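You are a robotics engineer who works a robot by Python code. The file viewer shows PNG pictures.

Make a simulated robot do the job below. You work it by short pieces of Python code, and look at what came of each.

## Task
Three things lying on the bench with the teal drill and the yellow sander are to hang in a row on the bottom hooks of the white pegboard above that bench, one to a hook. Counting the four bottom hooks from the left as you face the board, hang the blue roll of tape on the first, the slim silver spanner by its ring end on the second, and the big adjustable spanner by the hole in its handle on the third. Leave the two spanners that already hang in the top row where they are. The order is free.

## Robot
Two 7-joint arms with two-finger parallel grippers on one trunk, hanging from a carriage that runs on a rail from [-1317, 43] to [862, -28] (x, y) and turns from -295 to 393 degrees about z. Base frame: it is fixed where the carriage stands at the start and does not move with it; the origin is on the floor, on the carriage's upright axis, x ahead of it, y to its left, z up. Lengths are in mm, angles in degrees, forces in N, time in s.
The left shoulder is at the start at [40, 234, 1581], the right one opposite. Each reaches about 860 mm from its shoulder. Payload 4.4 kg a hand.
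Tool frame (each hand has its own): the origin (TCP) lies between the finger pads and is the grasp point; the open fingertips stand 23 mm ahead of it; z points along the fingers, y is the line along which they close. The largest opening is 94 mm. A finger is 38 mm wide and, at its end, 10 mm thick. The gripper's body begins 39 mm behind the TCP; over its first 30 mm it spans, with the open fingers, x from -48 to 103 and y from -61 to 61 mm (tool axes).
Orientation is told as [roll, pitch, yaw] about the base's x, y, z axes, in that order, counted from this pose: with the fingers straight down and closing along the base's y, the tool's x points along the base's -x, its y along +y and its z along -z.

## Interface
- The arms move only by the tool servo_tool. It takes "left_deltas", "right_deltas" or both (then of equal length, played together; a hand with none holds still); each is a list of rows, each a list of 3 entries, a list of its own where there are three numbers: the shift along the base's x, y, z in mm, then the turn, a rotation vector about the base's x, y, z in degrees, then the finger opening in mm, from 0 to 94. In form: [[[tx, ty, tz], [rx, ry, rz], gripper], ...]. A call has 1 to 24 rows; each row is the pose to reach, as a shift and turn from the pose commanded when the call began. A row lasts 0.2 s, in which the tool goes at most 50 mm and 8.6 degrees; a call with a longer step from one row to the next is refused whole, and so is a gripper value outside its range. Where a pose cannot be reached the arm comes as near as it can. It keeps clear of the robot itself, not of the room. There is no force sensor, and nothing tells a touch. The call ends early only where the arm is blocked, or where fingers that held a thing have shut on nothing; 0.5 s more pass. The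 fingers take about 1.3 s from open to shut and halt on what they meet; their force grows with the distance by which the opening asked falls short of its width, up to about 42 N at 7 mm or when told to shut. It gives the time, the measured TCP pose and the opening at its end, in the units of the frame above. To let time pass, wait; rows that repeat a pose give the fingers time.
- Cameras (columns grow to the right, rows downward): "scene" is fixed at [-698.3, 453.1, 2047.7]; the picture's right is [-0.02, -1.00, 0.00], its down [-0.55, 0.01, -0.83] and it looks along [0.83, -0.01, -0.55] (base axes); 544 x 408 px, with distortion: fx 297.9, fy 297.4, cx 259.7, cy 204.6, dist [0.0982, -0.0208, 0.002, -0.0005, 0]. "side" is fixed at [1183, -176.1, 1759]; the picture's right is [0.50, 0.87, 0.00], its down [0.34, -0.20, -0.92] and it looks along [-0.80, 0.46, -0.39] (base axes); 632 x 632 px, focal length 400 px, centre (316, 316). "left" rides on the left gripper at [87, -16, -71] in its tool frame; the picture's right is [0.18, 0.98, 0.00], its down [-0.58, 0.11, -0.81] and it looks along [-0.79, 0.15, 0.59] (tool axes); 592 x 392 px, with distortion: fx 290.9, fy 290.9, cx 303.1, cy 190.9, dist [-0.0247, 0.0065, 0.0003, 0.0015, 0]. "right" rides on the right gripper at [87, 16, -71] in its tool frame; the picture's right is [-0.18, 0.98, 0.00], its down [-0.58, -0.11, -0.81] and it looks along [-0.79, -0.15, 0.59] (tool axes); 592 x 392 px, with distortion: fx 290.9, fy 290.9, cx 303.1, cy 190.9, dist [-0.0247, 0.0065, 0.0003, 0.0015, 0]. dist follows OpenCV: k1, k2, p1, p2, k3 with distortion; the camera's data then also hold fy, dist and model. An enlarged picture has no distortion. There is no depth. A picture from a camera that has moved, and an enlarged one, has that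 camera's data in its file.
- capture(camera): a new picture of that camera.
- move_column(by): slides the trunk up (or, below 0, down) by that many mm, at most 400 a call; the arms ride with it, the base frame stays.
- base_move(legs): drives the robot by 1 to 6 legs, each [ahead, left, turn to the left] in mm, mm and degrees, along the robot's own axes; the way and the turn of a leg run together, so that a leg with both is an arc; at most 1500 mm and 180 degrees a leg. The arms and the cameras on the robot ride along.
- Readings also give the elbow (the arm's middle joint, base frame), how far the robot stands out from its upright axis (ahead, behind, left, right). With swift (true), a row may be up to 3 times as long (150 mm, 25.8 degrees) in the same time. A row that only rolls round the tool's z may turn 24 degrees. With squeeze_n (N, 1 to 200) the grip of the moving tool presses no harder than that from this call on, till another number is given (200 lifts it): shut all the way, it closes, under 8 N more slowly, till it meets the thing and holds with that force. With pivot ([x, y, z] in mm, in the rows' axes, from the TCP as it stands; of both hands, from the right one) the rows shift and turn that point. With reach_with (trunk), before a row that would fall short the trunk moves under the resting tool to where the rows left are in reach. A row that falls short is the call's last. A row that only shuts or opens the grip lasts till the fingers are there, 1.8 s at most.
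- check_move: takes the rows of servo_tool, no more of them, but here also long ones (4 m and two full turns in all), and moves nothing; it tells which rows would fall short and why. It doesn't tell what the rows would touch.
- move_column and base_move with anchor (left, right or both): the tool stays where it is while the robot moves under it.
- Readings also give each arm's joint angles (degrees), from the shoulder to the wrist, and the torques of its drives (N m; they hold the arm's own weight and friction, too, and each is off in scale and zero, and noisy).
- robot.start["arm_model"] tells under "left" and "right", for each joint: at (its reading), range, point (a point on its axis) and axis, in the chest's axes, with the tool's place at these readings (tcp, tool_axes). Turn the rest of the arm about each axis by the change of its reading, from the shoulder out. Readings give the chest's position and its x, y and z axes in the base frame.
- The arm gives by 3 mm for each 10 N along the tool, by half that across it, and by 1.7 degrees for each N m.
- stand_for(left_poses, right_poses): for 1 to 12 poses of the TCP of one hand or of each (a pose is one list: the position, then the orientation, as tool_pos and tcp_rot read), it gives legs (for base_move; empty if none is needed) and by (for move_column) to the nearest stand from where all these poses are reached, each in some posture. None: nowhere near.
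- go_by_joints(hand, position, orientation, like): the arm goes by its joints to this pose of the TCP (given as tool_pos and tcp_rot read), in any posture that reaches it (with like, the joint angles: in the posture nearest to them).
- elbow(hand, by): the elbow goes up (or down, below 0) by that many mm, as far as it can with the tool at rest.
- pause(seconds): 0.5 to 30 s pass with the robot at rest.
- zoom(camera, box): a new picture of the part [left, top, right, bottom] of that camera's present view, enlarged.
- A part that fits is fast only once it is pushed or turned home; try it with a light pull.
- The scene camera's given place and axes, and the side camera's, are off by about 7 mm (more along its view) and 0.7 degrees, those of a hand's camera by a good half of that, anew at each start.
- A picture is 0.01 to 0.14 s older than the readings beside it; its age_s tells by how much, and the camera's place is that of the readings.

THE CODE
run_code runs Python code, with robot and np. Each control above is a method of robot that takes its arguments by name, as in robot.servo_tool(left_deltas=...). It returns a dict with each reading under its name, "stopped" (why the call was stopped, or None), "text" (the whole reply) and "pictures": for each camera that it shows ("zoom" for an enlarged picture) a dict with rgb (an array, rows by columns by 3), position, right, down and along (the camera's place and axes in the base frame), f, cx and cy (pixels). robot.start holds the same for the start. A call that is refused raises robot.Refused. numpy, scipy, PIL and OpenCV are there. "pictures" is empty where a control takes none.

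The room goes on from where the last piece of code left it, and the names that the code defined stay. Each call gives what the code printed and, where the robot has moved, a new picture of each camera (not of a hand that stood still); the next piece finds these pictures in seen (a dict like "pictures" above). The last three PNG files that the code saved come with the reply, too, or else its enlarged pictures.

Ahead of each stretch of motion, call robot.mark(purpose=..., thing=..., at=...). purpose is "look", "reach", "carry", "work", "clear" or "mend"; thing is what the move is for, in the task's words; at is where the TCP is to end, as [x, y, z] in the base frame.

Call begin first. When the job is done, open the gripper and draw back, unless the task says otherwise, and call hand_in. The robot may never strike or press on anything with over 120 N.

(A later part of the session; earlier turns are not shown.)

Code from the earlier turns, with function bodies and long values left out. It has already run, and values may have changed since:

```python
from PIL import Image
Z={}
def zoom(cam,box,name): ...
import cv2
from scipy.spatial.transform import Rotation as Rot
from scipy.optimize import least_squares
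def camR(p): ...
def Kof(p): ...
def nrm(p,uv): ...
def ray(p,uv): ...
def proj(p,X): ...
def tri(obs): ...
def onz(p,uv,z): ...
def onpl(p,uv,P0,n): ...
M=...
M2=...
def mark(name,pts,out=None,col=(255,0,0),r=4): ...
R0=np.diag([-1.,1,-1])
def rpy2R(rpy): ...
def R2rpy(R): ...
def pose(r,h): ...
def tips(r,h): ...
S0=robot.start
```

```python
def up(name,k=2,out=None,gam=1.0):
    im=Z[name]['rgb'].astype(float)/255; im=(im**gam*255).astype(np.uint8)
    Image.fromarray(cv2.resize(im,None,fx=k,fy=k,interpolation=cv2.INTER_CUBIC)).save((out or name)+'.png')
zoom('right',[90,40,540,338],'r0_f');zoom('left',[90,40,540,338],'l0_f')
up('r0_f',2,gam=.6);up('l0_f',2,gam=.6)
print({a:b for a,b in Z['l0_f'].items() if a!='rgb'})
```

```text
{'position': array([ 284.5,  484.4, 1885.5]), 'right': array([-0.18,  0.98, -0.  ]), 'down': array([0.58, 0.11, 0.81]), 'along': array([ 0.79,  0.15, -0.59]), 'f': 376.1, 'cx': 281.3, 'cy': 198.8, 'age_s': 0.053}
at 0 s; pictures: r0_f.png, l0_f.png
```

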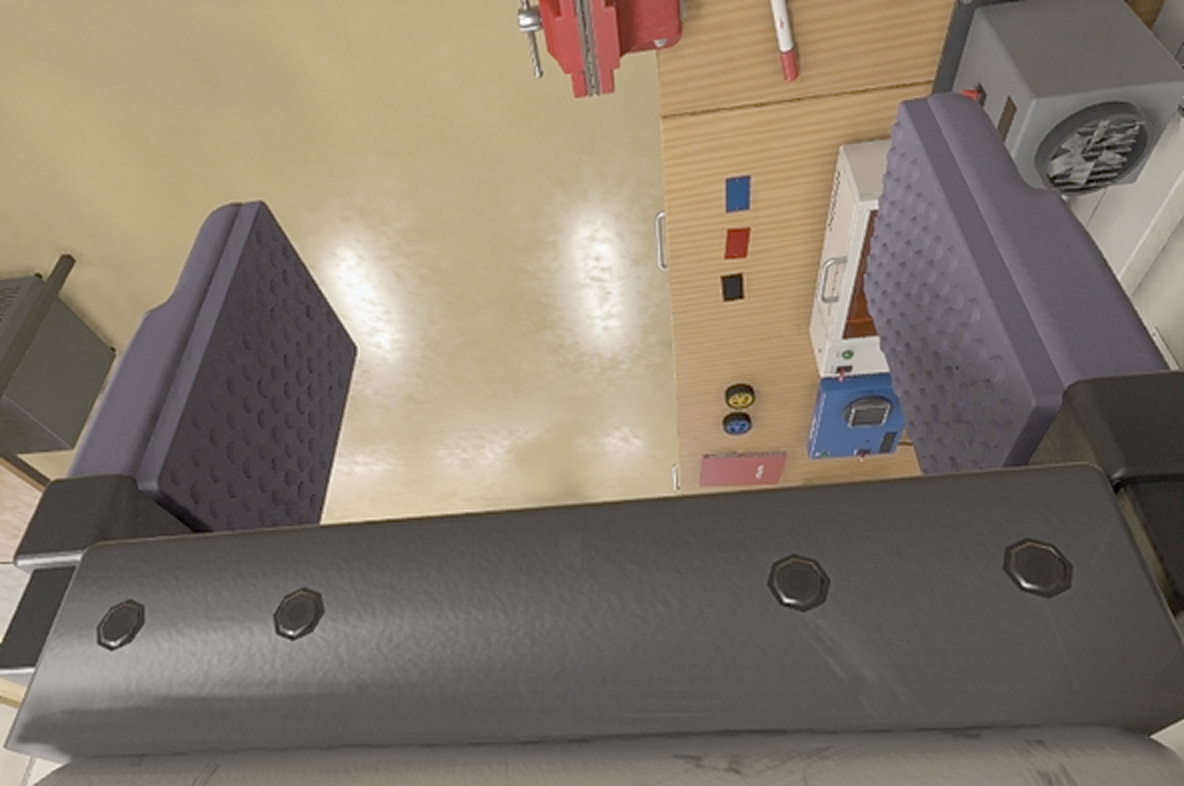

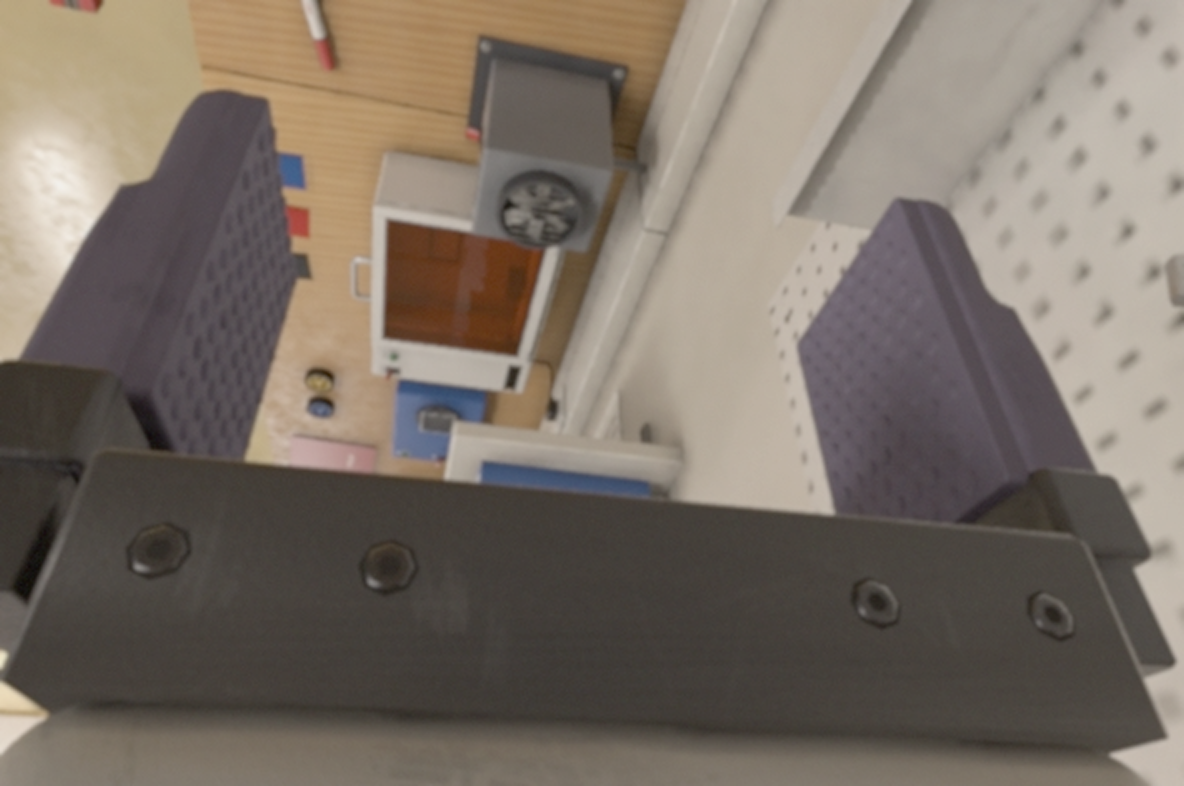

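```python
CAM={}  # picture name -> camera
def camof(n):
    if n in CAM: return CAM[n]
    return {'s':'side','c':'scene','l':'left','r':'right'}[n[0]]
CAM.update(t1='side',t2='side',t3='scene')
W=dict(M);W.update({k:M2[k] for k in['h3_tip','h3_bend','h3_root','h2_tip','h2_bend','h2_root','sander_bolt','drill_bolt']})
W['h3_tip']=W['h3_tip']+[('l0_b',(449,250.5))]
W['h3_bend']=W['h3_bend']+[('l0_b',(444,211))]
W['shelf_lip']=[('s_sh1',(224,274)),('c_sh1',(364,140)),('l0_b',(42,178))]
W['shelf_back']=[('s_sh1',(493,289)),('c_sh1',(168,167))]
W['mark_txt']=[('r0_a',(439.5,186.5)),('l0_a',(476,169)),('c_vise',(140,273)),('s_mark',(297,567))]
W['pan_c']=[('r0_a',(526,46)),('l0_a',(551,62)),('c_vise',(84,343)),('s_mark',(265,352))]
W['pan_c2']=[('c_tape',(103,240)),('s_mark',(30,42))]
W['vise_bolt']=[('r0_a',(251.5,51)),('c_vise',(307,353))]
W['vise_knob']=[('r0_a',(46,87)),('c_vise',(479,339))]
W['seam']=[('r0_a',(260,326)),('l0_a',(318,252)),('c_vise',(273,217.5))]
W['blue_c']=[('r0_f',(750.5/2,176/2)),('l0_f',(303/2,156/2)),('c_vise',(145,155))]
W['h4a_tip']=[('s_h4',(167.5,259)),('c_h4',(390.5,218))]
W['h4b_tip']=[('s_h4',(259,260)),('c_h4',(400,204))]
W['wheel']=[('r0_f',(740/2,398/2)),('l0_f',(319/2,382/2))]
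# tool-fixed marks: (picture, hand, frame, kind, (sx,sy), uv)
FR={'0':S0}
T=[]
for i,uv in enumerate([(120,624),(298,613),(799,582),(1038,567)]): T.append(('r0_f','right','0','screw',(1,i),(uv[0]/2,uv[1]/2)))
for i,uv in enumerate([(158,549),(388,566),(877,602),(1052,615)]): T.append(('l0_f','left','0','screw',(1,i),(uv[0]/2,uv[1]/2)))
for i,uv in enumerate([(387,60),(328,60.5),(187.5,61),(129,61.5)]): T.append(('c_L2','left','0','screw',(1,i),uv))
for i,uv in [(3,(224.5,151)),(2,(270.5,150.5)),(1,(383,149.5))]: T.append(('c_R','right','0','screw',(1,i),uv))
for i,uv in [(0,(276,248)),(1,(322,251)),(3,(475,262))]: T.append(('s_L','left','0','screw',(-1,i),uv))
for i,uv in [(0,(184,243)),(1,(255,247.5)),(3,(486,260))]: T.append(('s_R','right','0','screw',(-1,i),uv))
for n,h,s,uv in [('r0_f','right',(1,-1),(262,201)),('r0_f','right',(-1,-1),(357,350)),('r0_f','right',(1,1),(901,102)),('l0_f','left',(1,1),(897,199)),('l0_f','left',(-1,1),(798,346)),('l0_f','left',(1,-1),(267,99))]:
    T.append((n,h,'0','pad',s,(uv[0]/2,uv[1]/2)))
T+=[('s_L','left','0','pad',(1,1),(381,520)),('s_R','right','0','pad',(1,1),(489,553)),('c_L2','left','0','pad',(1,1),(120,294)),('c_L2','left','0','pad',(1,-1),(416,293)),('c_R','right','0','pad',(1,-1),(403,335)),('c_R','right','0','pad',(1,1),(164,336))]
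cams=['scene','side','left','right']
MOUNT={}
for h in('left','right'):
    p,R=pose(S0,h);q=S0['pictures'][h]
    MOUNT[h]=(R.T@(q['position']-p),R.T@camR(q));print(h,MOUNT[h][0])
def corr(p,c):
    R=camR(p);u,_,vt=np.linalg.svd(R);R=u@vt
    q=dict(p);q['position']=p['position']+R@c[:3];R2=R@Rot.from_rotvec(c[3:],degrees=True).as_matrix()
    q['right'],q['down'],q['along']=R2.T;return q
def fproj(p,X):
    if p.get('dist') is not None: return proj(p,X)[0]
    c=(X-p['position'])@camR(p);return np.array([p['cx']+p['f']*c[0]/c[2],p['cy']+p['f']*c[1]/c[2]])
def BA(verbose=True):
    global C,PT,G,DF
    names=list(W);frs=sorted({(t[1],t[2]) for t in T})
    x0=np.concatenate([np.zeros(24),[20,22,41,-50,16,0,23],np.zeros(6*len(frs))]+[tri([(Z[n],uv) for n,uv in W[k]])[0] for k in names])
    used={n for k in names for n,_ in W[k]}|{t[0] for t in T}
    def res(x,lab=None):
        Cc={c:x[6*i:6*i+6] for i,c in enumerate(cams)};g=x[24:31];df={f:x[31+6*i:37+6*i] for i,f in enumerate(frs)};P=x[31+6*len(frs):].reshape(-1,3)
        Q={n:corr(Z[n],Cc[camof(n)]) for n in used};out=[]
        for k,X in zip(names,P):
            for n,uv in W[k]:
                e=fproj(Q[n],X)-uv;out+=list(e/1.0)
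                if lab is not None: lab.append((k,n,e))
        for n,h,f,kind,s,uv in T:
            p,R=pose(FR[f],h);d=df[(h,f)];p=p+d[:3];R=Rot.from_rotvec(d[3:],degrees=True).as_matrix()@R
            if kind=='screw': t=[s[0]*g[0],[-g[2],-g[1],g[1],g[2]][s[1]],g[3]];sg=0.8
            else: t=[s[0]*g[4],s[1]*(FR[f][h+'_finger_gap']/2+g[5]),g[6]];sg=2
            e=fproj(Q[n],p+R@t)-uv;out+=list(e/sg)
            if lab is not None: lab.append((kind+str(s),n,e))
        for c in cams:
            a,b=(5,.5) if c in('scene','side') else (2.8,.28)
            out+=list(Cc[c][:3]/np.array([a,a,1.6*a]))+list(Cc[c][3:]/b)
        for d in df.values(): out+=list(d[:3]/.5)+list(d[3:]/.1)
        out+=[(g[6]-23)/.7,g[5]/1.]
        if lab is not None: return Cc,dict(zip(names,P)),g,df
        return np.array(out)
    s=least_squares(res,x0,loss='soft_l1',f_scale=1.5,x_scale='jac');lab=[]
    C,PT,G,DF=res(s.x,lab)
    if verbose:
        print('cost',s.cost,'G',G);[print(c,C[c]) for c in cams];print(DF)
        for k,n,e in lab:
            if np.abs(e).max()>2: print('  big',k,n,e)
BA()
for k,v in PT.items(): print(k,v)
def ZC(n): return corr(Z[n],C[camof(n)])
```

```text
left [ 87.7 -14.8 -71.4]
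right [ 85.17  15.7  -71.75]
cost 17.398753749629364 G [ 26.01  21.62  39.38 -47.89  18.56   0.88  23.06]
scene [ 4.58 -2.4   8.79  0.37  0.1   0.42]
side [-2.78  2.96 -5.43  0.03  0.2   0.19]
left [-3.4   1.67  0.53 -0.21 -0.16  0.15]
right [-2.06  0.25 -0.46 -0.08 -0.24 -0.32]
{('left', '0'): array([-0.17,  0.15, -0.47,  0.09, -0.02, -0.  ]), ('right', '0'): array([0.08, 0.07, 0.42, 0.05, 0.04, 0.01])}
  big pad(1, -1) c_L2 [ 2.11 -1.68]
adj_hole [-17.57 326.12 870.76]
blk_c [-115.99  248.22  886.74]
slim_ring [256.62 110.28 870.63]
slim_13 [198.77 215.01 867.73]
tape_c [557.39 179.35 884.22]
h1a_tip [ -83.54  722.15 1740.44]
h1b_tip [ -61.79  721.11 1740.49]
h1a_bend [ -83.37  730.58 1722.47]
h1b_bend [ -61.89  729.35 1722.55]
h1b_root [ -60.5   774.02 1720.32]
h2_tip [ 179.7   687.72 1741.35]
h2_bend [ 180.4   696.33 1722.97]
h2_root [ 182.83  764.72 1719.07]
h3_tip [ 407.8   679.94 1740.07]
h3_bend [ 408.12  688.38 1722.27]
h3_root [ 411.21  757.36 1718.57]
sander_bolt [224.79 375.98 875.61]
drill_bolt [-183.19  331.54  893.71]
shelf_lip [ 561.32  661.14 1541.92]
shelf_back [ 564.54  758.14 1527.88]
mark_txt [845.18 238.22 876.14]
pan_c [747.92 305.72 860.55]
pan_c2 [506.13 314.57 861.09]
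vise_bolt [703.14  83.76 878.89]
vise_knob [688.94 -82.6  904.74]
seam [969.71  71.58 856.04]
blue_c [1100.76  204.89  858.24]
h4a_tip [ 649.67  661.79 1739.9 ]
h4b_tip [ 671.84  660.82 1740.13]
wheel [1690.36  187.58  876.67]
at 0 s; pictures: none, as the robot has not moved
```

```python
zoom('side',[213,388,253,428],'s_adjh');zoom('scene',[312,347,346,373],'c_adjh');zoom('scene',[135,198,185,236],'c_sh0');
```

```text
at 0 s; pictures: s_adjh.png, c_adjh.png, c_sh0.png
```

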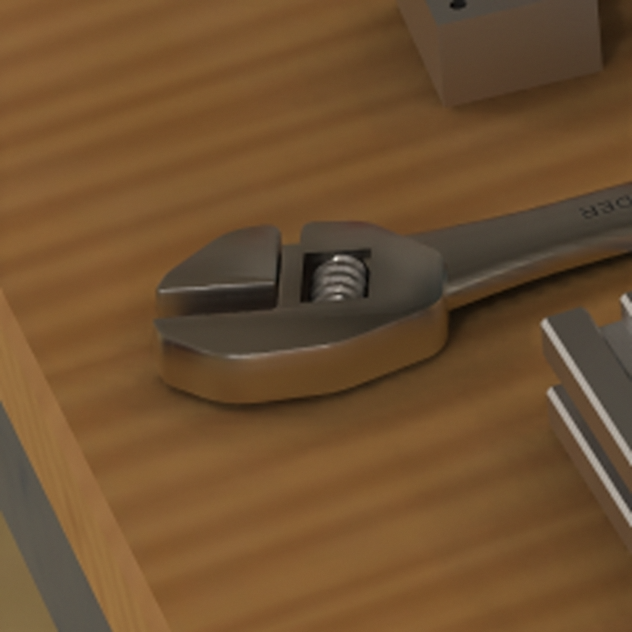

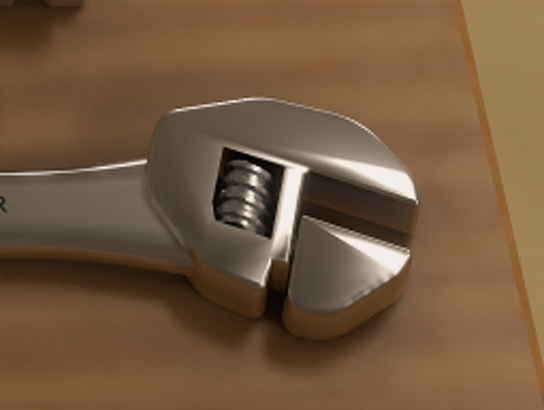

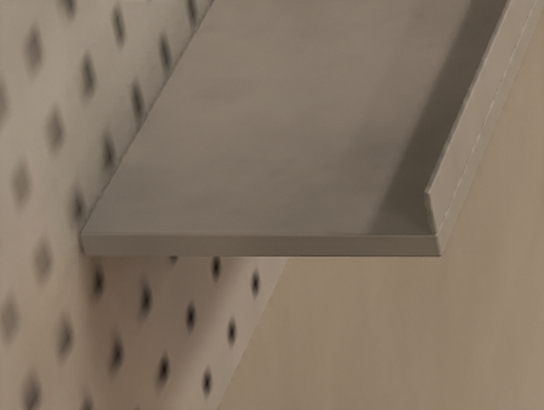

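```python
def TRI(v): return tri([(ZC(n),uv) for n,uv in v])
W['adj_fix']=[('s_adjh',(154,319)),('c_adjh',(418,201))]
W['adj_mov']=[('s_adjh',(157,292)),('c_adjh',(411,250))]
W['adj_w1']=[('s_adjh',(368,297)),('c_adjh',(224,147))]
W['adj_w2']=[('s_adjh',(301,303)),('c_adjh',(284,165))]
W['adj_hole']=[('t2',(361,271)),('t3',(213,182.5))]
for k in['adj_fix','adj_mov','adj_w1','adj_w2','adj_hole']: print(k,*TRI(W[k]))
print(np.linalg.norm(TRI(W['adj_fix'])[0]-TRI(W['adj_hole'])[0]))
for uv in[(161,186),(190,182),(236,182),(400,146),(400,228)]: print(onz(ZC('t3'),uv,870.7))
AM=S0['arm_model']
def fk(h,q,full=False):
    m=AM[h];R=np.eye(3);t=np.zeros(3);pts=[];axs=[]
    for i in range(7):
        a=np.array(m['axis'][i]);a/=np.linalg.norm(a);p=np.array(m['point'][i])
        pts.append(R@p+t);axs.append(R@a)
        Ri=cv2.Rodrigues(a*np.radians(q[i]-m['at'][i]))[0]
        t=R@(p-Ri@p)+t;R=R@Ri
    P=R@np.array(m['tcp'])+t;Rt=R@np.array(m['tool_axes']).T
    return (P,Rt,np.array(pts),np.array(axs)) if full else (P,Rt)
for h in('left','right'):
    P,Rt,pts,axs=fk(h,[0]*7,True);print(h,P,'\n',Rt,'\n',pts,'\n',axs)
```

```text
adj_fix [-25.36 131.11 877.53] [0.1, 0.1]
adj_mov [-36.96 135.47 876.16] [0.1, 0.1]
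adj_w1 [ -9.62 176.65 876.75] [0.1, 0.1]
adj_w2 [-14.88 162.49 877.  ] [0.0, 0.0]
adj_hole [-17.49 326.1  870.81] [0.1, 0.1]
195.26453098061089
[-18.03 339.14 870.7 ]
[-17.19 331.76 870.7 ]
[-17.49 320.21 870.7 ]
[ -9.23 277.8  870.7 ]
[-30.32 280.63 870.7 ]
left [  40.09  234.47 -862.05] 
 [[-1.  0.  0.]
 [ 0.  1. -0.]
 [-0. -0. -1.]] 
 [[  40.    161.4     0.  ]
 [  40.    234.3     0.  ]
 [  40.06  234.38 -112.35]
 [  71.24  234.39 -374.48]
 [  40.    234.44 -478.72]
 [  39.99  234.46 -700.05]
 [  40.03  234.44 -755.05]] 
 [[ 0. -1.  0.]
 [ 1.  0. -0.]
 [-0.  0.  1.]
 [-0. -1.  0.]
 [-0.  0.  1.]
 [-0. -1. -0.]
 [-0.  0.  1.]]
right [  39.88 -234.1  -862.02] 
 [[-1.  0. -0.]
 [ 0.  1.  0.]
 [ 0.  0. -1.]] 
 [[  40.   -161.4     0.  ]
 [  40.   -234.4     0.  ]
 [  40.02 -234.33 -112.4 ]
 [  71.27 -234.25 -374.5 ]
 [  39.95 -234.28 -478.65]
 [  39.89 -234.18 -700.02]
 [  39.84 -234.14 -755.02]] 
 [[ 0. -1.  0.]
 [-1.  0. -0.]
 [ 0.  0. -1.]
 [ 0. -1. -0.]
 [-0.  0. -1.]
 [-0. -1. -0.]
 [-0.  0. -1.]]
at 0 s; pictures: none, as the robot has not moved
```

```python
aw=np.radians(-2.0);U=np.array([np.cos(aw),np.sin(aw),0]);N=np.array([-np.sin(aw),np.cos(aw),0]);UP=np.array([0,0,1.])
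def rot(ax,deg): return Rot.from_rotvec(np.array(ax,float)/np.linalg.norm(ax)*deg,degrees=True).as_matrix()
def Rw(yaw,pitch): return rot(U,pitch)@rot(UP,yaw-2.0)@R0   # pitch 0 = down, 90 = into the wall
LIM=np.array(AM['left']['range'])
def ik(h,P,R,q0,it=60,ns=0.0):
    q=np.array(q0,float)
    for _ in range(it):
        p,Rt,pts,axs=fk(h,q,True)
        e=np.r_[(P-p)/300,Rot.from_matrix(R@Rt.T).as_rotvec()]
        J=np.vstack([np.cross(axs,p-pts).T/300,axs.T])
        s=(q-LIM.mean(1))/(np.ptp(LIM,axis=1)/2)
        Ji=J.T@np.linalg.inv(J@J.T+1e-4*np.eye(6))
        dq=Ji@e+(np.eye(7)-Ji@J)@(-ns*s**5)
        m=np.abs(dq).max()
        if m>.3: dq*=.3/m
        q=np.clip(q+np.degrees(dq),LIM[:,0],LIM[:,1])
        if np.linalg.norm(e)<1e-3 and ns==0: break
    p,Rt=fk(h,q);return q,np.linalg.norm(np.r_[(P-p),300*Rot.from_matrix(R@Rt.T).as_rotvec()])
def simpath(keys,q,chest,head=0,h='left',n=8,pr=True):
    Rh=rot(UP,head);chest=np.array(chest,float)
    p,R=fk(h,q);p=Rh@p+chest;R=Rh@R
    for name,P,Rk in keys:
        rv=Rot.from_matrix(Rk@R.T).as_rotvec();P=np.array(P,float)
        for i in range(1,n+1):
            s=i/n;q,e=ik(h,Rh.T@(p+(P-p)*s-chest),Rh.T@Rot.from_rotvec(rv*s).as_matrix()@R,q,it=12,ns=.05)
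            if pr and (i in(n//2,n) or e>3): print(name,i,q.round(),'err',round(e,1),'elbow',(Rh@fk(h,q,True)[2][3]+chest).round())
        p,R=P,Rk
    return q
keys=[('tape',[557,132,885],Rw(0,0)),('mid',[300,420,1400],Rw(0,45)),('h1',[-72,745,1640],Rw(0,90)),('back',[-30,600,1620],Rw(0,80)),('slim',[228,160,885],Rw(-59,0)),('mid',[300,420,1400],Rw(30,20)),('h2a',[180,630,1730],Rw(90,30)),('h2b',[180,700,1660],Rw(90,90)),('back',[180,600,1640],Rw(90,80)),('adj',[-20,225,885],Rw(90,0)),('mid',[300,420,1400],Rw(90,20)),('h3a',[408,590,1710],Rw(90,30)),('h3b',[408,670,1620],Rw(90,80))]
for ch in([0,0,1450],[100,-3,1520]):
    print(ch);simpath(keys,S0['left_joint angles'],ch)
```

```text
3. 147. 140. 164.  79. 125.] err 93.3 elbow [ 279.  104. 1191.]
adj 8 [ 40. -23. 147. 122. 164.  73. 124.] err 101.5 elbow [ 246.  104. 1164.]
mid 1 [ 49. -23. 147. 135. 164.  77. 125.] err 80.5 elbow [ 286.  104. 1198.]
mid 2 [ 58. -23. 147. 144. 164.  80. 126.] err 50.2 elbow [ 324.  104. 1241.]
mid 3 [ 71. -23. 147. 144. 164.  78. 122.] err 90.3 elbow [ 365.  104. 1313.]
mid 4 [ 92. -23. 147. 144. 155.  68. 119.] err 161.5 elbow [ 392.  104. 1435.]
mid 5 [114. -23. 141. 144. 137.  51. 121.] err 179.4 elbow [ 373.  106. 1569.]
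mid 6 [133. -21. 137. 144. 115.  32. 132.] err 137.9 elbow [ 316.  118. 1677.]
mid 7 [144. -22. 133. 144.  79.  26. 162.] err 54.4 elbow [ 268.  116. 1725.]
mid 8 [137. -23. 116. 139.  63.  43. 172.] err 48.3 elbow [ 294.  114. 1699.]
h3a 1 [130. -23. 103. 134.  61.  54. 172.] err 62.3 elbow [ 318.  116. 1673.]
h3a 2 [122. -23.  90. 127.  61.  64. 172.] err 59.1 elbow [ 343.  117. 1639.]
h3a 3 [115. -23.  78. 119.  63.  75. 170.] err 25.9 elbow [ 361.  116. 1605.]
h3a 4 [111. -21.  69. 111.  65.  83. 169.] err 0.0 elbow [ 373.  130. 1590.]
h3a 7 [111.  -3.  53.  83.  72. 100. 172.] err 14.0 elbow [ 383.  240. 1603.]
h3a 8 [113.   4.  48.  71.  76. 104. 172.] err 36.0 elbow [ 373.  281. 1618.]
h3b 1 [109.   3.  45.  76.  80.  99. 172.] err 24.6 elbow [ 385.  279. 1593.]
h3b 2 [105.   3.  44.  81.  82.  93. 172.] err 15.8 elbow [ 394.  275. 1570.]
h3b 3 [102.   2.  44.  85.  85.  87. 172.] err 8.5 elbow [ 401.  271. 1548.]
h3b 4 [ 98.   2.  45.  89.  88.  80. 172.] err 2.3 elbow [ 407.  268. 1525.]
h3b 8 [ 86.  -0.  51. 101. 102.  50. 168.] err 0.0 elbow [ 415.  258. 1441.]
[100, -3, 1520]
tape 2 [115. -23.  89. 115.  64.  93.  92.] err 43.7 elbow [ 462.  114. 1674.]
tape 3 [115. -23. 107. 124.  74.  77.  95.] err 90.1 elbow [ 466.  112. 1664.]
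tape 4 [124. -23. 140. 124.  78.  48. 100.] err 25.6 elbow [ 444.  103. 1700.]
tape 5 [113. -23. 147. 119.  93.  38.  97.] err 44.8 elbow [ 473.  101. 1634.]
tape 6 [ 98. -23. 147. 107. 103.  33.  98.] err 87.0 elbow [ 491.  101. 1544.]
tape 7 [ 83. -23. 147.  89. 102.  26. 108.] err 94.4 elbow [ 485.  101. 1450.]
tape 8 [ 64. -23. 143.  61.  79.  22. 140.] err 54.0 elbow [ 445.  102. 1342.]
mid 1 [ 77. -23. 147.  85. 102.  17. 111.] err 113.6 elbow [ 476.  101. 1413.]
mid 2 [ 86. -23. 147. 104. 125.  18.  86.] err 149.6 elbow [ 489.  101. 1469.]
mid 3 [ 93. -23. 147. 119. 140.  19.  69.] err 156.3 elbow [ 492.  101. 1515.]
mid 4 [100. -23. 147. 131. 150.  21.  56.] err 144.9 elbow [ 490.  101. 1557.]
mid 5 [107. -23. 147. 141. 157.  23.  44.] err 119.0 elbow [ 484.  101. 1597.]
mid 6 [114. -23. 147. 144. 162.  25.  29.] err 70.1 elbow [ 472.  101. 1639.]
mid 7 [122. -23. 142. 144. 163.  27.  16.] err 115.0 elbow [ 451.  103. 1688.]
mid 8 [131. -23. 129. 144. 157.  27.   4.] err 164.5 elbow [ 421.  107. 1736.]
h1 1 [128. -23. 112. 144. 152.  37.  -5.] err 219.9 elbow [ 427.  112. 1730.]
h1 2 [125. -17.  94. 144. 147.  50. -15.] err 250.2 elbow [ 440.  149. 1731.]
h1 3 [127.   3.  80. 144. 144.  66. -26.] err 188.9 elbow [ 435.  285. 1746.]
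h1 4 [132.  19.  70. 144. 141.  76. -32.] err 109.9 elbow [ 390.  380. 1758.]
h1 5 [138.  28.  62. 144. 140.  82. -32.] err 29.0 elbow [ 342.  434. 1763.]
h1 8 [155.  46.  43. 115. 149.  85. -23.] err 0.0 elbow [ 223.  517. 1749.]
back 4 [151.  42.  41. 128. 140.  92. -25.] err 0.0 elbow [ 247.  496. 1765.]
back 8 [152.  35.  36. 140. 128.  94. -31.] err 0.0 elbow [ 257.  461. 1794.]
slim 1 [155.  41.  38. 144. 121. 102. -54.] err 64.9 elbow [ 232.  490. 1777.]
slim 2 [160.  52.  43. 144. 118. 108. -79.] err 140.1 elbow [ 194.  538. 1730.]
slim 3 [ 164.   71.   56.  144.  126.  115. -103.] err 173.4 elbow [ 149.  594. 1617.]
slim 4 [ 162.   93.   80.  144.  143.  115. -121.] err 140.1 elbow [ 120.  604. 1474.]
slim 5 [ 159.  110.  102.  144.  156.  112. -137.] err 78.5 elbow [  88.  571. 1369.]
slim 6 [ 159.  124.  114.  140.  164.   98. -151.] err 14.6 elbow [  69.  527. 1300.]
slim 7 [ 160.  136.  123.  124.  164.   83. -167.] err 65.8 elbow [  55.  472. 1244.]
slim 8 [ 170.  145.  118.  105.  164.   69. -172.] err 127.6 elbow [  97.  422. 1199.]
mid 1 [ 160.  143.  132.  119.  164.   78. -172.] err 121.7 elbow [  53.  440. 1220.]
mid 2 [ 153.  141.  143.  131.  164.   87. -169.] err 123.4 elbow [  23.  452. 1240.]
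mid 3 [ 150.  136.  147.  142.  164.   95. -158.] err 126.2 elbow [  24.  480. 1263.]
mid 4 [ 150.  129.  147.  144.  164.  103. -147.] err 140.6 elbow [  39.  513. 1293.]
mid 5 [ 149.  113.  147.  144.  164.  107. -129.] err 214.3 elbow [  80.  569. 1367.]
mid 6 [164.  76. 146. 144. 164.  97. -96.] err 403.3 elbow [ 184.  599. 1582.]
mid 7 [170.  50. 147. 144. 164.  82. -87.] err 494.8 elbow [ 205.  528. 1741.]
mid 8 [170.  -1. 147. 144. 164.  39. -47.] err 479.6 elbow [ 232.  239. 1884.]
h2a 1 [169.  -3. 128. 144. 155.  -5.  10.] err 103.5 elbow [ 228.  235. 1885.]
h2a 2 [170.  -4. 123. 144. 152. -13.  12.] err 53.5 elbow [ 222.  235. 1887.]
h2a 3 [170.  -7. 116. 144. 163. -20.   2.] err 54.4 elbow [ 219.  215. 1887.]
h2a 4 [170.  -9. 112. 138. 164. -27.  -1.] err 80.9 elbow [ 216.  203. 1887.]
h2a 5 [170.  -9. 108. 131. 164. -34.   0.] err 96.6 elbow [ 214.  200. 1887.]
h2a 6 [170.  -9. 105. 123. 164. -40.   3.] err 106.8 elbow [ 213.  204. 1888.]
h2a 7 [170.  -7. 102. 115. 164. -45.   6.] err 113.3 elbow [ 212.  214. 1888.]
h2a 8 [170.  -5. 100. 106. 164. -51.  11.] err 117.7 elbow [ 210.  229. 1889.]
h2b 1 [170.  -6.  99. 111. 164. -39.  12.] err 107.7 elbow [ 210.  222. 1889.]
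h2b 2 [170.  -7.  99. 115. 164. -28.  15.] err 92.5 elbow [ 210.  218. 1889.]
h2b 3 [170.  -7.  97. 120. 164. -16.  18.] err 70.1 elbow [ 209.  218. 1889.]
h2b 4 [170.  -6.  95. 123. 153.  -3.  30.] err 51.0 elbow [ 208.  222. 1889.]
h2b 8 [129.  12.  73. 133. 159.  59.  66.] err 0.0 elbow [ 413.  336. 1756.]
back 4 [119.  10.  65. 141. 147.  65.  81.] err 0.0 elbow [ 453.  323. 1707.]
back 6 [116.   8.  62. 144. 141.  68.  84.] err 3.8 elbow [ 463.  312. 1695.]
back 7 [115.   7.  60. 144. 138.  69.  85.] err 19.1 elbow [ 466.  306. 1691.]
back 8 [115.   6.  59. 144. 136.  70.  86.] err 34.0 elbow [ 469.  298. 1689.]
adj 1 [113.   8.  66. 144. 136.  78.  78.] err 152.3 elbow [ 473.  311. 1675.]
adj 2 [111.  13.  83. 144. 144.  88.  67.] err 253.3 elbow [ 472.  345. 1653.]
adj 3 [109.  33. 111. 144. 160. 104.  53.] err 277.0 elbow [ 425.  461. 1605.]
adj 4 [ 96.  74. 144. 144. 162. 115.  22.] err 171.0 elbow [ 226.  597. 1503.]
adj 5 [113. 107. 139. 144. 155. 100.  -8.] err 66.5 elbow [  29.  583. 1448.]
adj 8 [144. 138. 114. 100. 157.  52.  -5.] err 0.0 elbow [ -22.  462. 1272.]
mid 2 [146. 120. 114. 130. 164.  71.  -8.] err 12.4 elbow [  34.  542. 1338.]
mid 3 [148. 111. 116. 143. 164.  78.  -8.] err 45.5 elbow [  68.  572. 1378.]
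mid 4 [150.  99. 121. 144. 164.  83.  -8.] err 129.8 elbow [ 111.  597. 1437.]
mid 5 [155.  78. 127. 144. 164.  82.  -6.] err 268.0 elbow [ 179.  603. 1558.]
mid 6 [153.  38. 139. 144. 164.  64.  10.] err 399.8 elbow [ 289.  478. 1761.]
mid 7 [148.   1. 135. 144. 160.  23.  69.] err 217.7 elbow [ 355.  260. 1827.]
mid 8 [160.  -4. 135. 144. 145.   4.  82.] err 130.1 elbow [ 292.  230. 1864.]
h3a 1 [168.  -1. 135. 144. 137.  -8.  87.] err 73.6 elbow [ 240.  244. 1882.]
h3a 2 [170.  -0. 135. 144. 142. -18.  80.] err 20.1 elbow [ 227.  251. 1885.]
h3a 3 [170.  -2. 134. 139. 152. -25.  67.] err 38.1 elbow [ 226.  238. 1886.]
h3a 4 [170.  -4. 132. 132. 160. -31.  56.] err 36.6 elbow [ 226.  226. 1886.]
h3a 5 [170.  -5. 130. 124. 164. -37.  50.] err 34.5 elbow [ 225.  222. 1886.]
h3a 6 [170.  -4. 129. 116. 164. -43.  48.] err 35.8 elbow [ 225.  228. 1886.]
h3a 7 [170.  -3. 129. 108. 164. -49.  46.] err 32.7 elbow [ 224.  239. 1886.]
h3a 8 [170.  -0. 129.  98. 164. -54.  44.] err 25.6 elbow [ 224.  254. 1886.]
h3b 1 [170.  -2. 127. 102. 161. -46.  48.] err 12.3 elbow [ 224.  245. 1886.]
h3b 4 [162.  -5. 121. 112. 141. -21.  70.] err 0.0 elbow [ 269.  222. 1873.]
h3b 8 [110. -10.  84. 120. 139.  24. 108.] err 0.0 elbow [ 491.  196. 1649.]
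at 0 s; pictures: none, as the robot has not moved
```

```python
LIM=np.array(AM['right']['range'])
keys=[('m0',[330,400,1450],Rw(90,0)),('tapeup',[530,190,1030],Rw(90,0)),('tape',[510,181,885],Rw(90,0)),('mid',[380,420,1200],Rw(90,40)),('h1p',[-25,640,1690],Rw(90,90)),('h1',[-25,745,1690],Rw(90,90)),('back',[0,600,1640],Rw(90,80)),('mid',[170,400,1200],Rw(105,35)),('slim',[228,160,885],Rw(121,0)),('mid',[220,400,1200],Rw(190,20)),('h2a',[180,630,1730],Rw(270,35)),('h2b',[180,700,1660],Rw(270,90)),('back',[180,600,1640],Rw(270,80)),('mid',[100,400,1200],Rw(270,35)),('adj',[-20,225,885],Rw(270,0)),('mid',[150,400,1200],Rw(270,20)),('h3a',[408,590,1710],Rw(270,35)),('h3b',[408,670,1620],Rw(270,80))]
def simpath(keys,q,chest,head=0,h='right',n=8,ns=.05):
    Rh=rot(UP,head);chest=np.array(chest,float)
    p,R=fk(h,q);p=Rh@p+chest;R=Rh@R
    for name,P,Rk in keys:
        rv=Rot.from_matrix(Rk@R.T).as_rotvec();P=np.array(P,float);em=0
        for i in range(1,n+1):
            s=i/n;q,e=ik(h,Rh.T@(p+(P-p)*s-chest),Rh.T@Rot.from_rotvec(rv*s).as_matrix()@R,q,it=12,ns=ns);em=max(em,e)
        print(name.ljust(7),q.round(),'err',round(em,1),'elbow',(Rh@fk(h,q,True)[2][3]+chest).round())
        p,R=P,Rk
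    return q
for ns in(.05,.005): simpath(keys,S0['right_joint angles'],[0,0,1580],88,ns=ns);print()
p0,Rr0=pose(S0,'right');Rh=rot(UP,-88)
rows=[[list(Rh@np.array(P,float)-p0),list(Rot.from_matrix(Rh@R@Rr0.T).as_rotvec(degrees=True)),60] for n,P,R in keys[:9]]
print(robot.check_move(right_deltas=rows)['text'])
for k,v in {'top1_tip':[('c_board',(236,124)),('s_board',(24,181))]}.items(): print(k,*TRI(v))
print(onpl(ZC('c_board'),(296,94),[0,0,1945],UP))
```

```text
m0      [ 104.   68. -101.  125.   96.  -89.   56.] err 0.0 elbow [ 577.  185. 1615.]
tapeup  [  37.   78. -106.   97.   53.  -27.   43.] err 0.0 elbow [ 598.   75. 1491.]
tape    [ 17.  57. -91.  67.  59. -19.  33.] err 0.0 elbow [ 535.   88. 1360.]
mid     [ 21.  70. -57. 120.  16. -50.  69.] err 0.0 elbow [ 581.   90. 1443.]
h1p     [ 80.   3. -59.  92.  -7. -84.  59.] err 0.0 elbow [ 244.  404. 1529.]
h1      [ 86.  -1. -62.  66.  -4. -65.  64.] err 0.0 elbow [ 217.  407. 1568.]
back    [ 80.  10. -64. 104.   4. -95.  64.] err 0.0 elbow [ 287.  400. 1528.]
mid     [ 42.  44. -83. 126.  12. -83.  69.] err 0.0 elbow [ 480.  221. 1367.]
slim    [ 15.  39. -92.  88.  18. -50.  49.] err 0.0 elbow [ 450.  102. 1280.]
mid     [ 53.  51. -88. 124.  35. -76. -21.] err 0.0 elbow [ 515.  228. 1423.]
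h2a     [ 116.   29.  -85.   79.   82.  -89. -130.] err 0.0 elbow [ 398.  333. 1735.]
h2b     [ 99.  35. -90.  96.  10. -61. -95.] err 0.0 elbow [ 437.  345. 1633.]
back    [ 99.  42. -86. 117.  22. -76. -98.] err 0.0 elbow [ 475.  317. 1630.]
mid     [  59.   32. -103.  122.   17.  -87.  -80.] err 0.0 elbow [ 416.  309. 1401.]
adj     [ 24.   5. -98.  66.  26. -60. -95.] err 0.0 elbow [ 244.  177. 1234.]
mid     [ 50.  40. -86. 122.  33. -85. -97.] err 0.0 elbow [ 462.  260. 1385.]
h3a     [ 109.   54.  -74.   85.   80.  -92. -151.] err 0.0 elbow [ 528.  251. 1667.]
h3b     [  91.   61.  -81.   97.   30.  -41. -118.] err 0.0 elbow [ 556.  228. 1589.]

m0      [102.  68. -99. 125.  95. -90.  57.] err 0.0 elbow [ 577.  186. 1611.]
tapeup  [  54.   77. -127.   97.   51.  -23.   50.] err 0.0 elbow [ 596.   98. 1499.]
tape    [  33.   54. -120.   67.   49.  -10.   59.] err 0.0 elbow [ 528.  141. 1371.]
mid     [ 39.  72. -79. 120.  13. -48.  78.] err 0.0 elbow [ 586.  114. 1473.]
h1p     [ 87.   7. -68.  92.  -0. -85.  68.] err 0.0 elbow [ 266.  406. 1572.]
h1      [ 89.   1. -68.  66.  -0. -65.  69.] err 0.0 elbow [ 225.  407. 1587.]
back    [ 83.  12. -67. 104.   7. -94.  68.] err 0.0 elbow [ 295.  401. 1545.]
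mid     [ 44.  44. -86. 126.  12. -83.  70.] err 0.0 elbow [ 481.  227. 1373.]
slim    [  22.   38. -103.   88.   18.  -48.   57.] err 0.0 elbow [ 448.  136. 1288.]
mid     [  70.   49. -110.  124.   37.  -69.  -10.] err 0.0 elbow [ 509.  269. 1480.]
h2a     [ 121.   29.  -93.   79.   88.  -84. -130.] err 0.0 elbow [ 398.  321. 1757.]
h2b     [ 106.   35. -100.   96.   12.  -60.  -88.] err 0.0 elbow [ 434.  339. 1665.]
back    [109.  42. -98. 117.  24. -73. -91.] err 0.0 elbow [ 473.  308. 1673.]
mid     [  69.   29. -115.  122.   20.  -83.  -69.] err 0.0 elbow [ 401.  342. 1447.]
adj     [  34.    2. -117.   66.   37.  -54.  -83.] err 0.0 elbow [ 228.  229. 1260.]
mid     [  69.   39. -108.  122.   37.  -75.  -84.] err 0.0 elbow [ 456.  311. 1458.]
h3a     [ 116.   55.  -85.   85.   85.  -87. -150.] err 0.0 elbow [ 531.  238. 1689.]
h3b     [  94.   61.  -85.   97.   30.  -40. -116.] err 0.0 elbow [ 557.  227. 1598.]

every row is in reach
top1_tip [ -70.95  686.5  1942.42] [0.7, 0.7]
[  93.13  675.26 1945.  ]
at 0 s; pictures: scene, side
```

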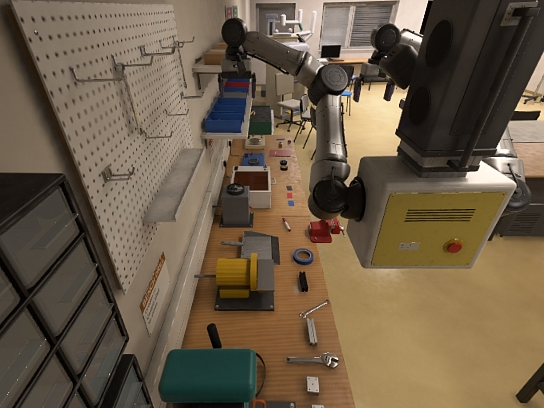

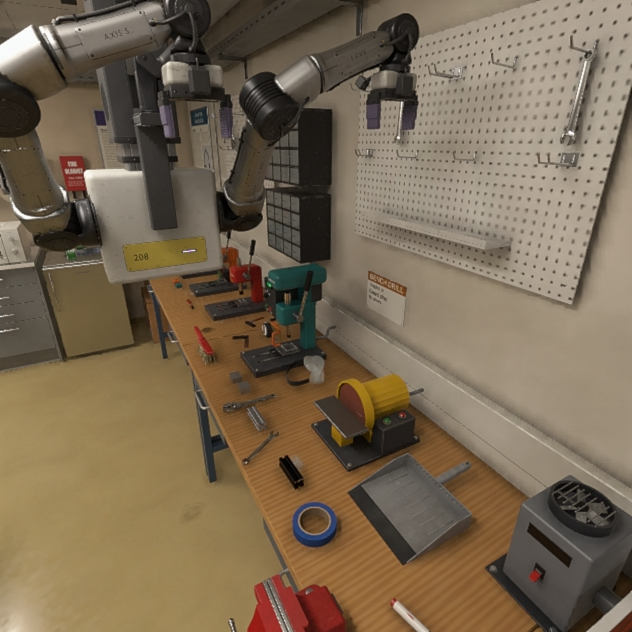

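```python
Z['c_full']=S0['pictures']['scene'];Z['s_full']=S0['pictures']['side']
print('cabinet',*TRI([('c_full',(65,173)),('s_full',(303,110))]))
from scipy.interpolate import PchipInterpolator, CubicSpline
from scipy.spatial.transform import RotationSpline, Slerp
LAST=S0
def show(r):
    print('stopped',r['stopped'],'t',r.get('time_s'))
    for k in r:
        if k.startswith('right_') or k in('robot x, y, heading','chest position'): print(' ',k,r[k])
def plan(h,wps,gap,vmax=46,wmax=8.0,ramp=3,gap0=None,start=None,n=None):
    p0,Rs=start if start is not None else pose(LAST,h)
    Ps=np.array([p0]+[w[0] for w in wps],float);Rr=Rot.from_matrix(np.array([Rs]+[w[1] for w in wps]))
    seg=[max(np.linalg.norm(Ps[i+1]-Ps[i])/vmax,np.degrees((Rr[i+1]*Rr[i].inv()).magnitude())/wmax,1e-3) for i in range(len(wps))]
    t=np.r_[0,np.cumsum(seg)];fp=PchipInterpolator(t,Ps);fr=Slerp(t,Rr)
    tt=np.linspace(0,t[-1],600);P=fp(tt);Q=fr(tt)
    c=np.r_[0,np.cumsum(np.maximum(np.maximum(np.linalg.norm(np.diff(P,axis=0),axis=1)/vmax,np.degrees((Q[1:]*Q[:-1].inv()).magnitude())/wmax),1e-9))]
    k=n or 1
    while True:
        v=np.minimum(1,np.minimum(np.arange(1,k+1),np.arange(k,0,-1))/ramp)
        if v.sum()>=c[-1]: break
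        k+=1
    ts=np.clip(np.interp(np.cumsum(v)/v.sum()*c[-1],c,tt),0,t[-1])
    rows=[[[round(float(a),2) for a in fp(x)-p0],[round(float(a),3) for a in (fr(x)*Rr[0].inv()).as_rotvec(degrees=True)],gap] for x in ts]
    return rows
def run(rows,h='right',**kw):
    global LAST
    for i in range(0,len(rows),24):
        ch=rows[i:i+24]
        if i:
            b=rows[i-1];ch=[[list(np.array(r[0])-b[0]),list((Rot.from_rotvec(r[1],degrees=True)*Rot.from_rotvec(b[1],degrees=True).inv()).as_rotvec(degrees=True)),r[2]] for r in ch]
        LAST=robot.servo_tool(**{h+'_deltas':ch},**kw)
        if LAST['stopped']: print(LAST['text']);break
    show(LAST);return LAST
lrows=plan('left',[([300,405,1770],R0)],94)
rrows=plan('right',[([420,-170,1560],rot(UP,10)@R0),([370,-400,1300],rot(UP,22)@R0)],94)
print(len(lrows),len(rrows))
lrows=lrows+[lrows[-1]]*(len(rrows)-len(lrows))
print(robot.check_move(left_deltas=lrows,right_deltas=rrows)['text'])
```

```text
cabinet [-367.82  665.42 1882.57] [0.3, 0.3]
5 17
left hand would fall short: row 4 (row 4: the arm would meet the robot's body; short by 17.0 mm and 0.0 degrees; another posture of the arm reaches the last pose; with reach_with the robot looks for a place from which the rows are in reach)
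at 0 s; pictures: scene, side
```

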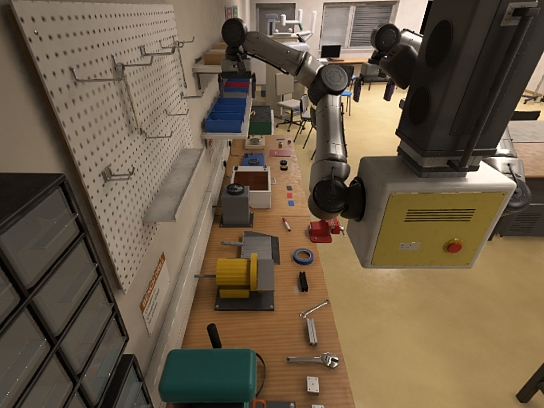

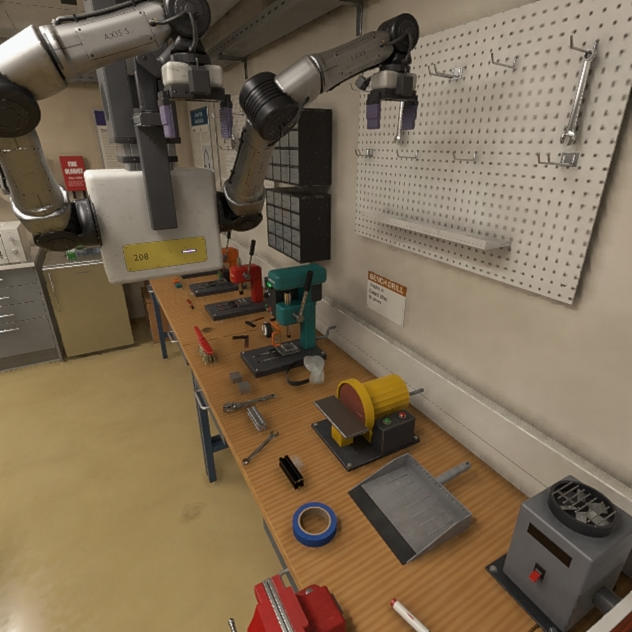

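```python
for tgt in([300,445,1790],[335,420,1790],[280,460,1780],[320,440,1760]):
    lrows=plan('left',[(tgt,R0)],94);lrows=lrows+[lrows[-1]]*(len(rrows)-len(lrows))
    print(tgt,np.hypot(*tgt[:2]),robot.check_move(left_deltas=lrows,right_deltas=rrows)['text'])
```

```text
[300, 445, 1790] 536.6796064692602 every row is in reach
[335, 420, 1790] 537.2383083883725 every row is in reach
[280, 460, 1780] 538.5164807134504 every row is in reach
[320, 440, 1760] 544.0588203494177 every row is in reach
at 0 s; pictures: scene, side
```

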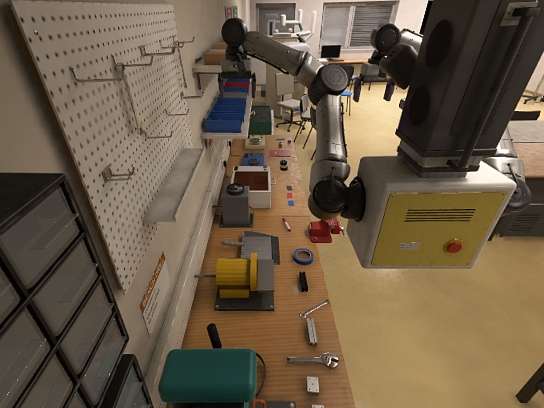

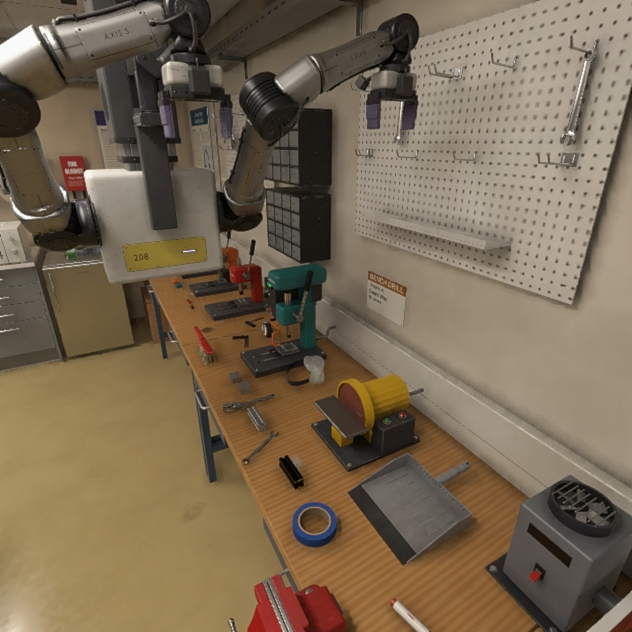

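```python
robot.mark(purpose='reach',thing='blue roll of tape',at=[525,149,886])
lrows=plan('left',[([300,445,1790],R0)],94);lrows=lrows+[lrows[-1]]*(len(rrows)-len(lrows))
rrows=[[a,b,48] for a,b,c in rrows]
LAST=robot.servo_tool(left_deltas=lrows,right_deltas=rrows);print(LAST['text'])
if not LAST['stopped'] and np.hypot(*LAST['left_tool_pos'][:2])<545:
    LAST=robot.base_move(legs=[[0,0,88]]);print(LAST['text'])
```

```text
time_s: 3.9
left_tool_pos: [301.2, 446.1, 1787.6]
left_tcp_rot: [0.0, 0.0, 0.0]
left_finger_gap: 94.1
left_joint angles: [135.7, -19.9, 78.7, 100.3, 41.2, 104.4, 88.4]
left_joint torques: [10.27, -0.24, -4.48, -6.16, -0.18, -0.09, 0.05]
left_elbow: [290.9, 136.6, 1844.9]
right_tool_pos: [370.8, -400.0, 1301.4]
right_tcp_rot: [0.1, -0.2, 21.8]
right_finger_gap: 48.3
right_joint angles: [86.2, 80.4, -107.5, 123.6, 77.3, -72.6, 23.5]
right_joint torques: [10.12, 1.21, 7.53, 1.4, -0.03, -0.09, 0.03]
right_elbow: [131.9, -598.8, 1565.6]
left joints allow a turn about the tool's z of: [0.0, -90.0]
right joints allow a turn about the tool's z of: [150.0, -190.0]
trunk travel left (down, up): [-718.0, 52.0]
robot x, y, heading: [3.8, 0.7, -0.0]
stands out: [425.0, 94.0, 507.0, 672.0]
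chest position: [-0.0, -0.9, 1581.9]
chest axes: [[1.0, 0.0, 0.0], [0.0, 1.0, 0.0], [0.0, 0.0, 1.0]]
time_s: 8.8
left_tool_pos: [-444.2, 302.6, 1788.1]
left_tcp_rot: [-0.1, -0.2, 89.7]
left_finger_gap: 94.1
left_joint angles: [128.8, -18.1, 69.8, 100.3, 45.0, 109.7, 82.6]
left_joint torques: [10.85, -0.24, -5.06, -6.05, -0.16, -0.1, 0.03]
left_elbow: [-142.9, 316.9, 1816.9]
right_tool_pos: [400.4, 369.1, 1301.1]
right_tcp_rot: [0.0, -0.2, 111.5]
right_finger_gap: 48.3
right_joint angles: [86.3, 80.3, -107.5, 123.6, 77.3, -72.7, 23.6]
right_joint torques: [10.57, 0.92, 7.86, 1.57, 0.03, -0.01, -0.04]
right_elbow: [597.6, 129.0, 1568.6]
trunk travel left (down, up): [-719.0, 51.0]
robot x, y, heading: [-1.5, 0.9, 89.6]
stands out: [425.0, 94.0, 507.0, 671.0]
chest position: [-0.0, -0.8, 1582.1]
chest axes: [[0.0045, 1.0, 0.0001], [-1.0, 0.0045, 0.0001], [0.0001, -0.0001, 1.0]]
at 9 s; pictures: scene, right, left, side
```

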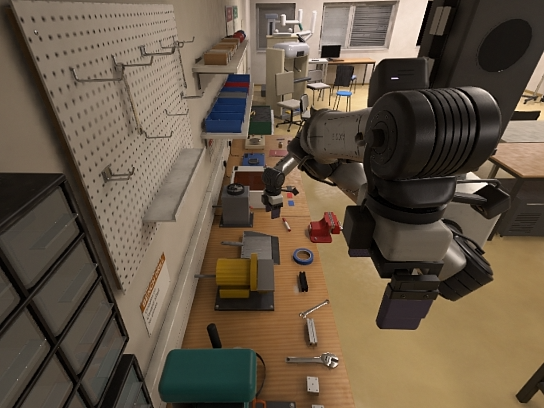

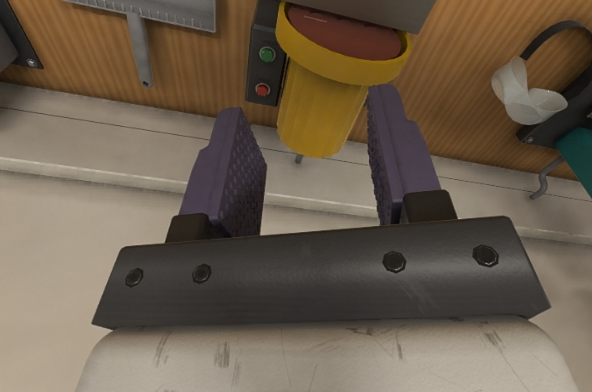

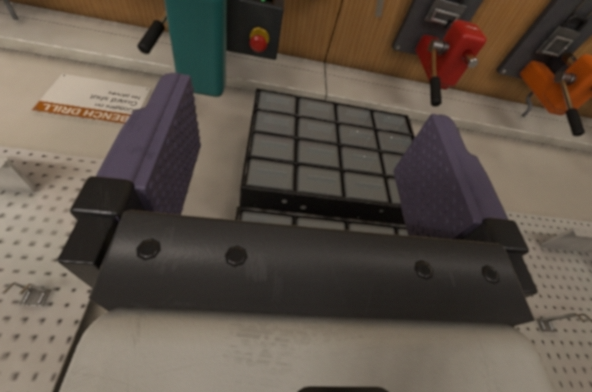

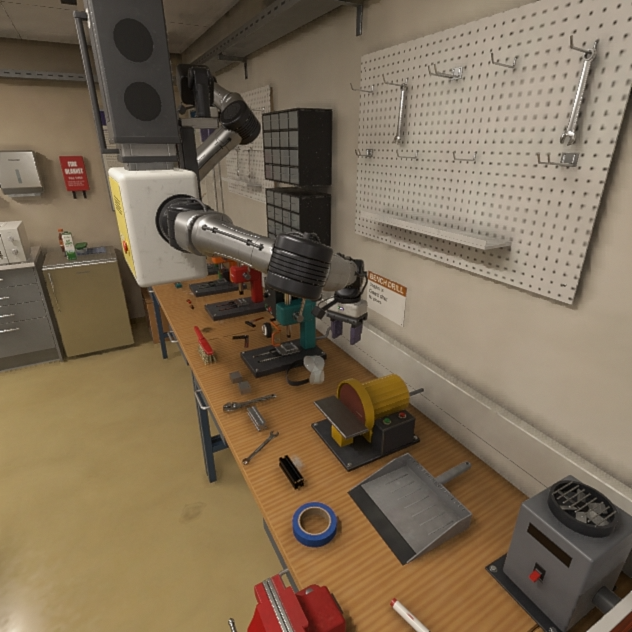

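```python
FULL={'scene':S0['pictures']['scene'],'side':S0['pictures']['side']}
def zat(cam,X,w,name):
    p=corr(FULL[cam],C[cam]) if cam in FULL else corr(robot.capture(camera=cam)['pictures'][cam],C[cam])
    u,v=proj(p,X)[0];H,Wd=p['rgb'].shape[:2];h=w*H/Wd
    u=min(max(u,w/2),Wd-w/2);v=min(max(v,h/2),H-h/2)
    return zoom(cam,[int(round(u-w/2)),int(round(v-h/2)),int(round(u+w/2)),int(round(v+h/2))],name)
def screws(r,h,sx):
    p,R=pose(r,h);return [p+R@[sx*G[0],y,G[3]] for y in(-G[2],-G[1],G[1],G[2])]
def pads(r,h):
    p,R=pose(r,h);return {(a,b):p+R@[a*G[4],b*(r[h+'_finger_gap']/2+G[5]),G[6]] for a in(1,-1) for b in(1,-1)}
def predict(n,r,h):
    q=ZC(n);print(n,'screw+',proj(q,screws(r,h,1)).round(1).tolist(),'screw-',proj(q,screws(r,h,-1)).round(1).tolist(),'pads',{k:proj(q,v)[0].round(1).tolist() for k,v in pads(r,h).items()})
FR['1']=LAST;p,R=pose(LAST,'right')
zat('side',p+R@[0,0,-20],70,'s_1');zat('scene',p+R@[0,0,-20],50,'c_1');zoom('right',[0,0,300,198],'r_1')
up('s_1',1,gam=.7);up('c_1',1,gam=.7)
predict('s_1',LAST,'right');predict('c_1',LAST,'right')
```

```text
s_1 screw+ [[379.9, 295.1], [326.5, 279.1], [201.0, 241.3], [151.1, 226.3]] screw- [[479.7, 236.1], [427.3, 221.2], [303.8, 186.1], [254.8, 172.1]] pads {(1, 1): [203.0, 450.4], (1, -1): [344.0, 498.5], (-1, 1): [274.7, 406.8], (-1, -1): [414.1, 452.5]}
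c_1 screw+ [[288.9, 89.1], [307.3, 109.8], [353.8, 162.1], [373.6, 184.4]] screw- [[174.0, 114.9], [191.4, 136.2], [235.5, 189.9], [254.3, 212.7]] pads {(1, 1): [334.9, 315.4], (1, -1): [283.2, 252.2], (-1, 1): [252.8, 336.0], (-1, -1): [202.9, 271.7]}
at 9 s; pictures: r_1.png, s_1.png, c_1.png
```

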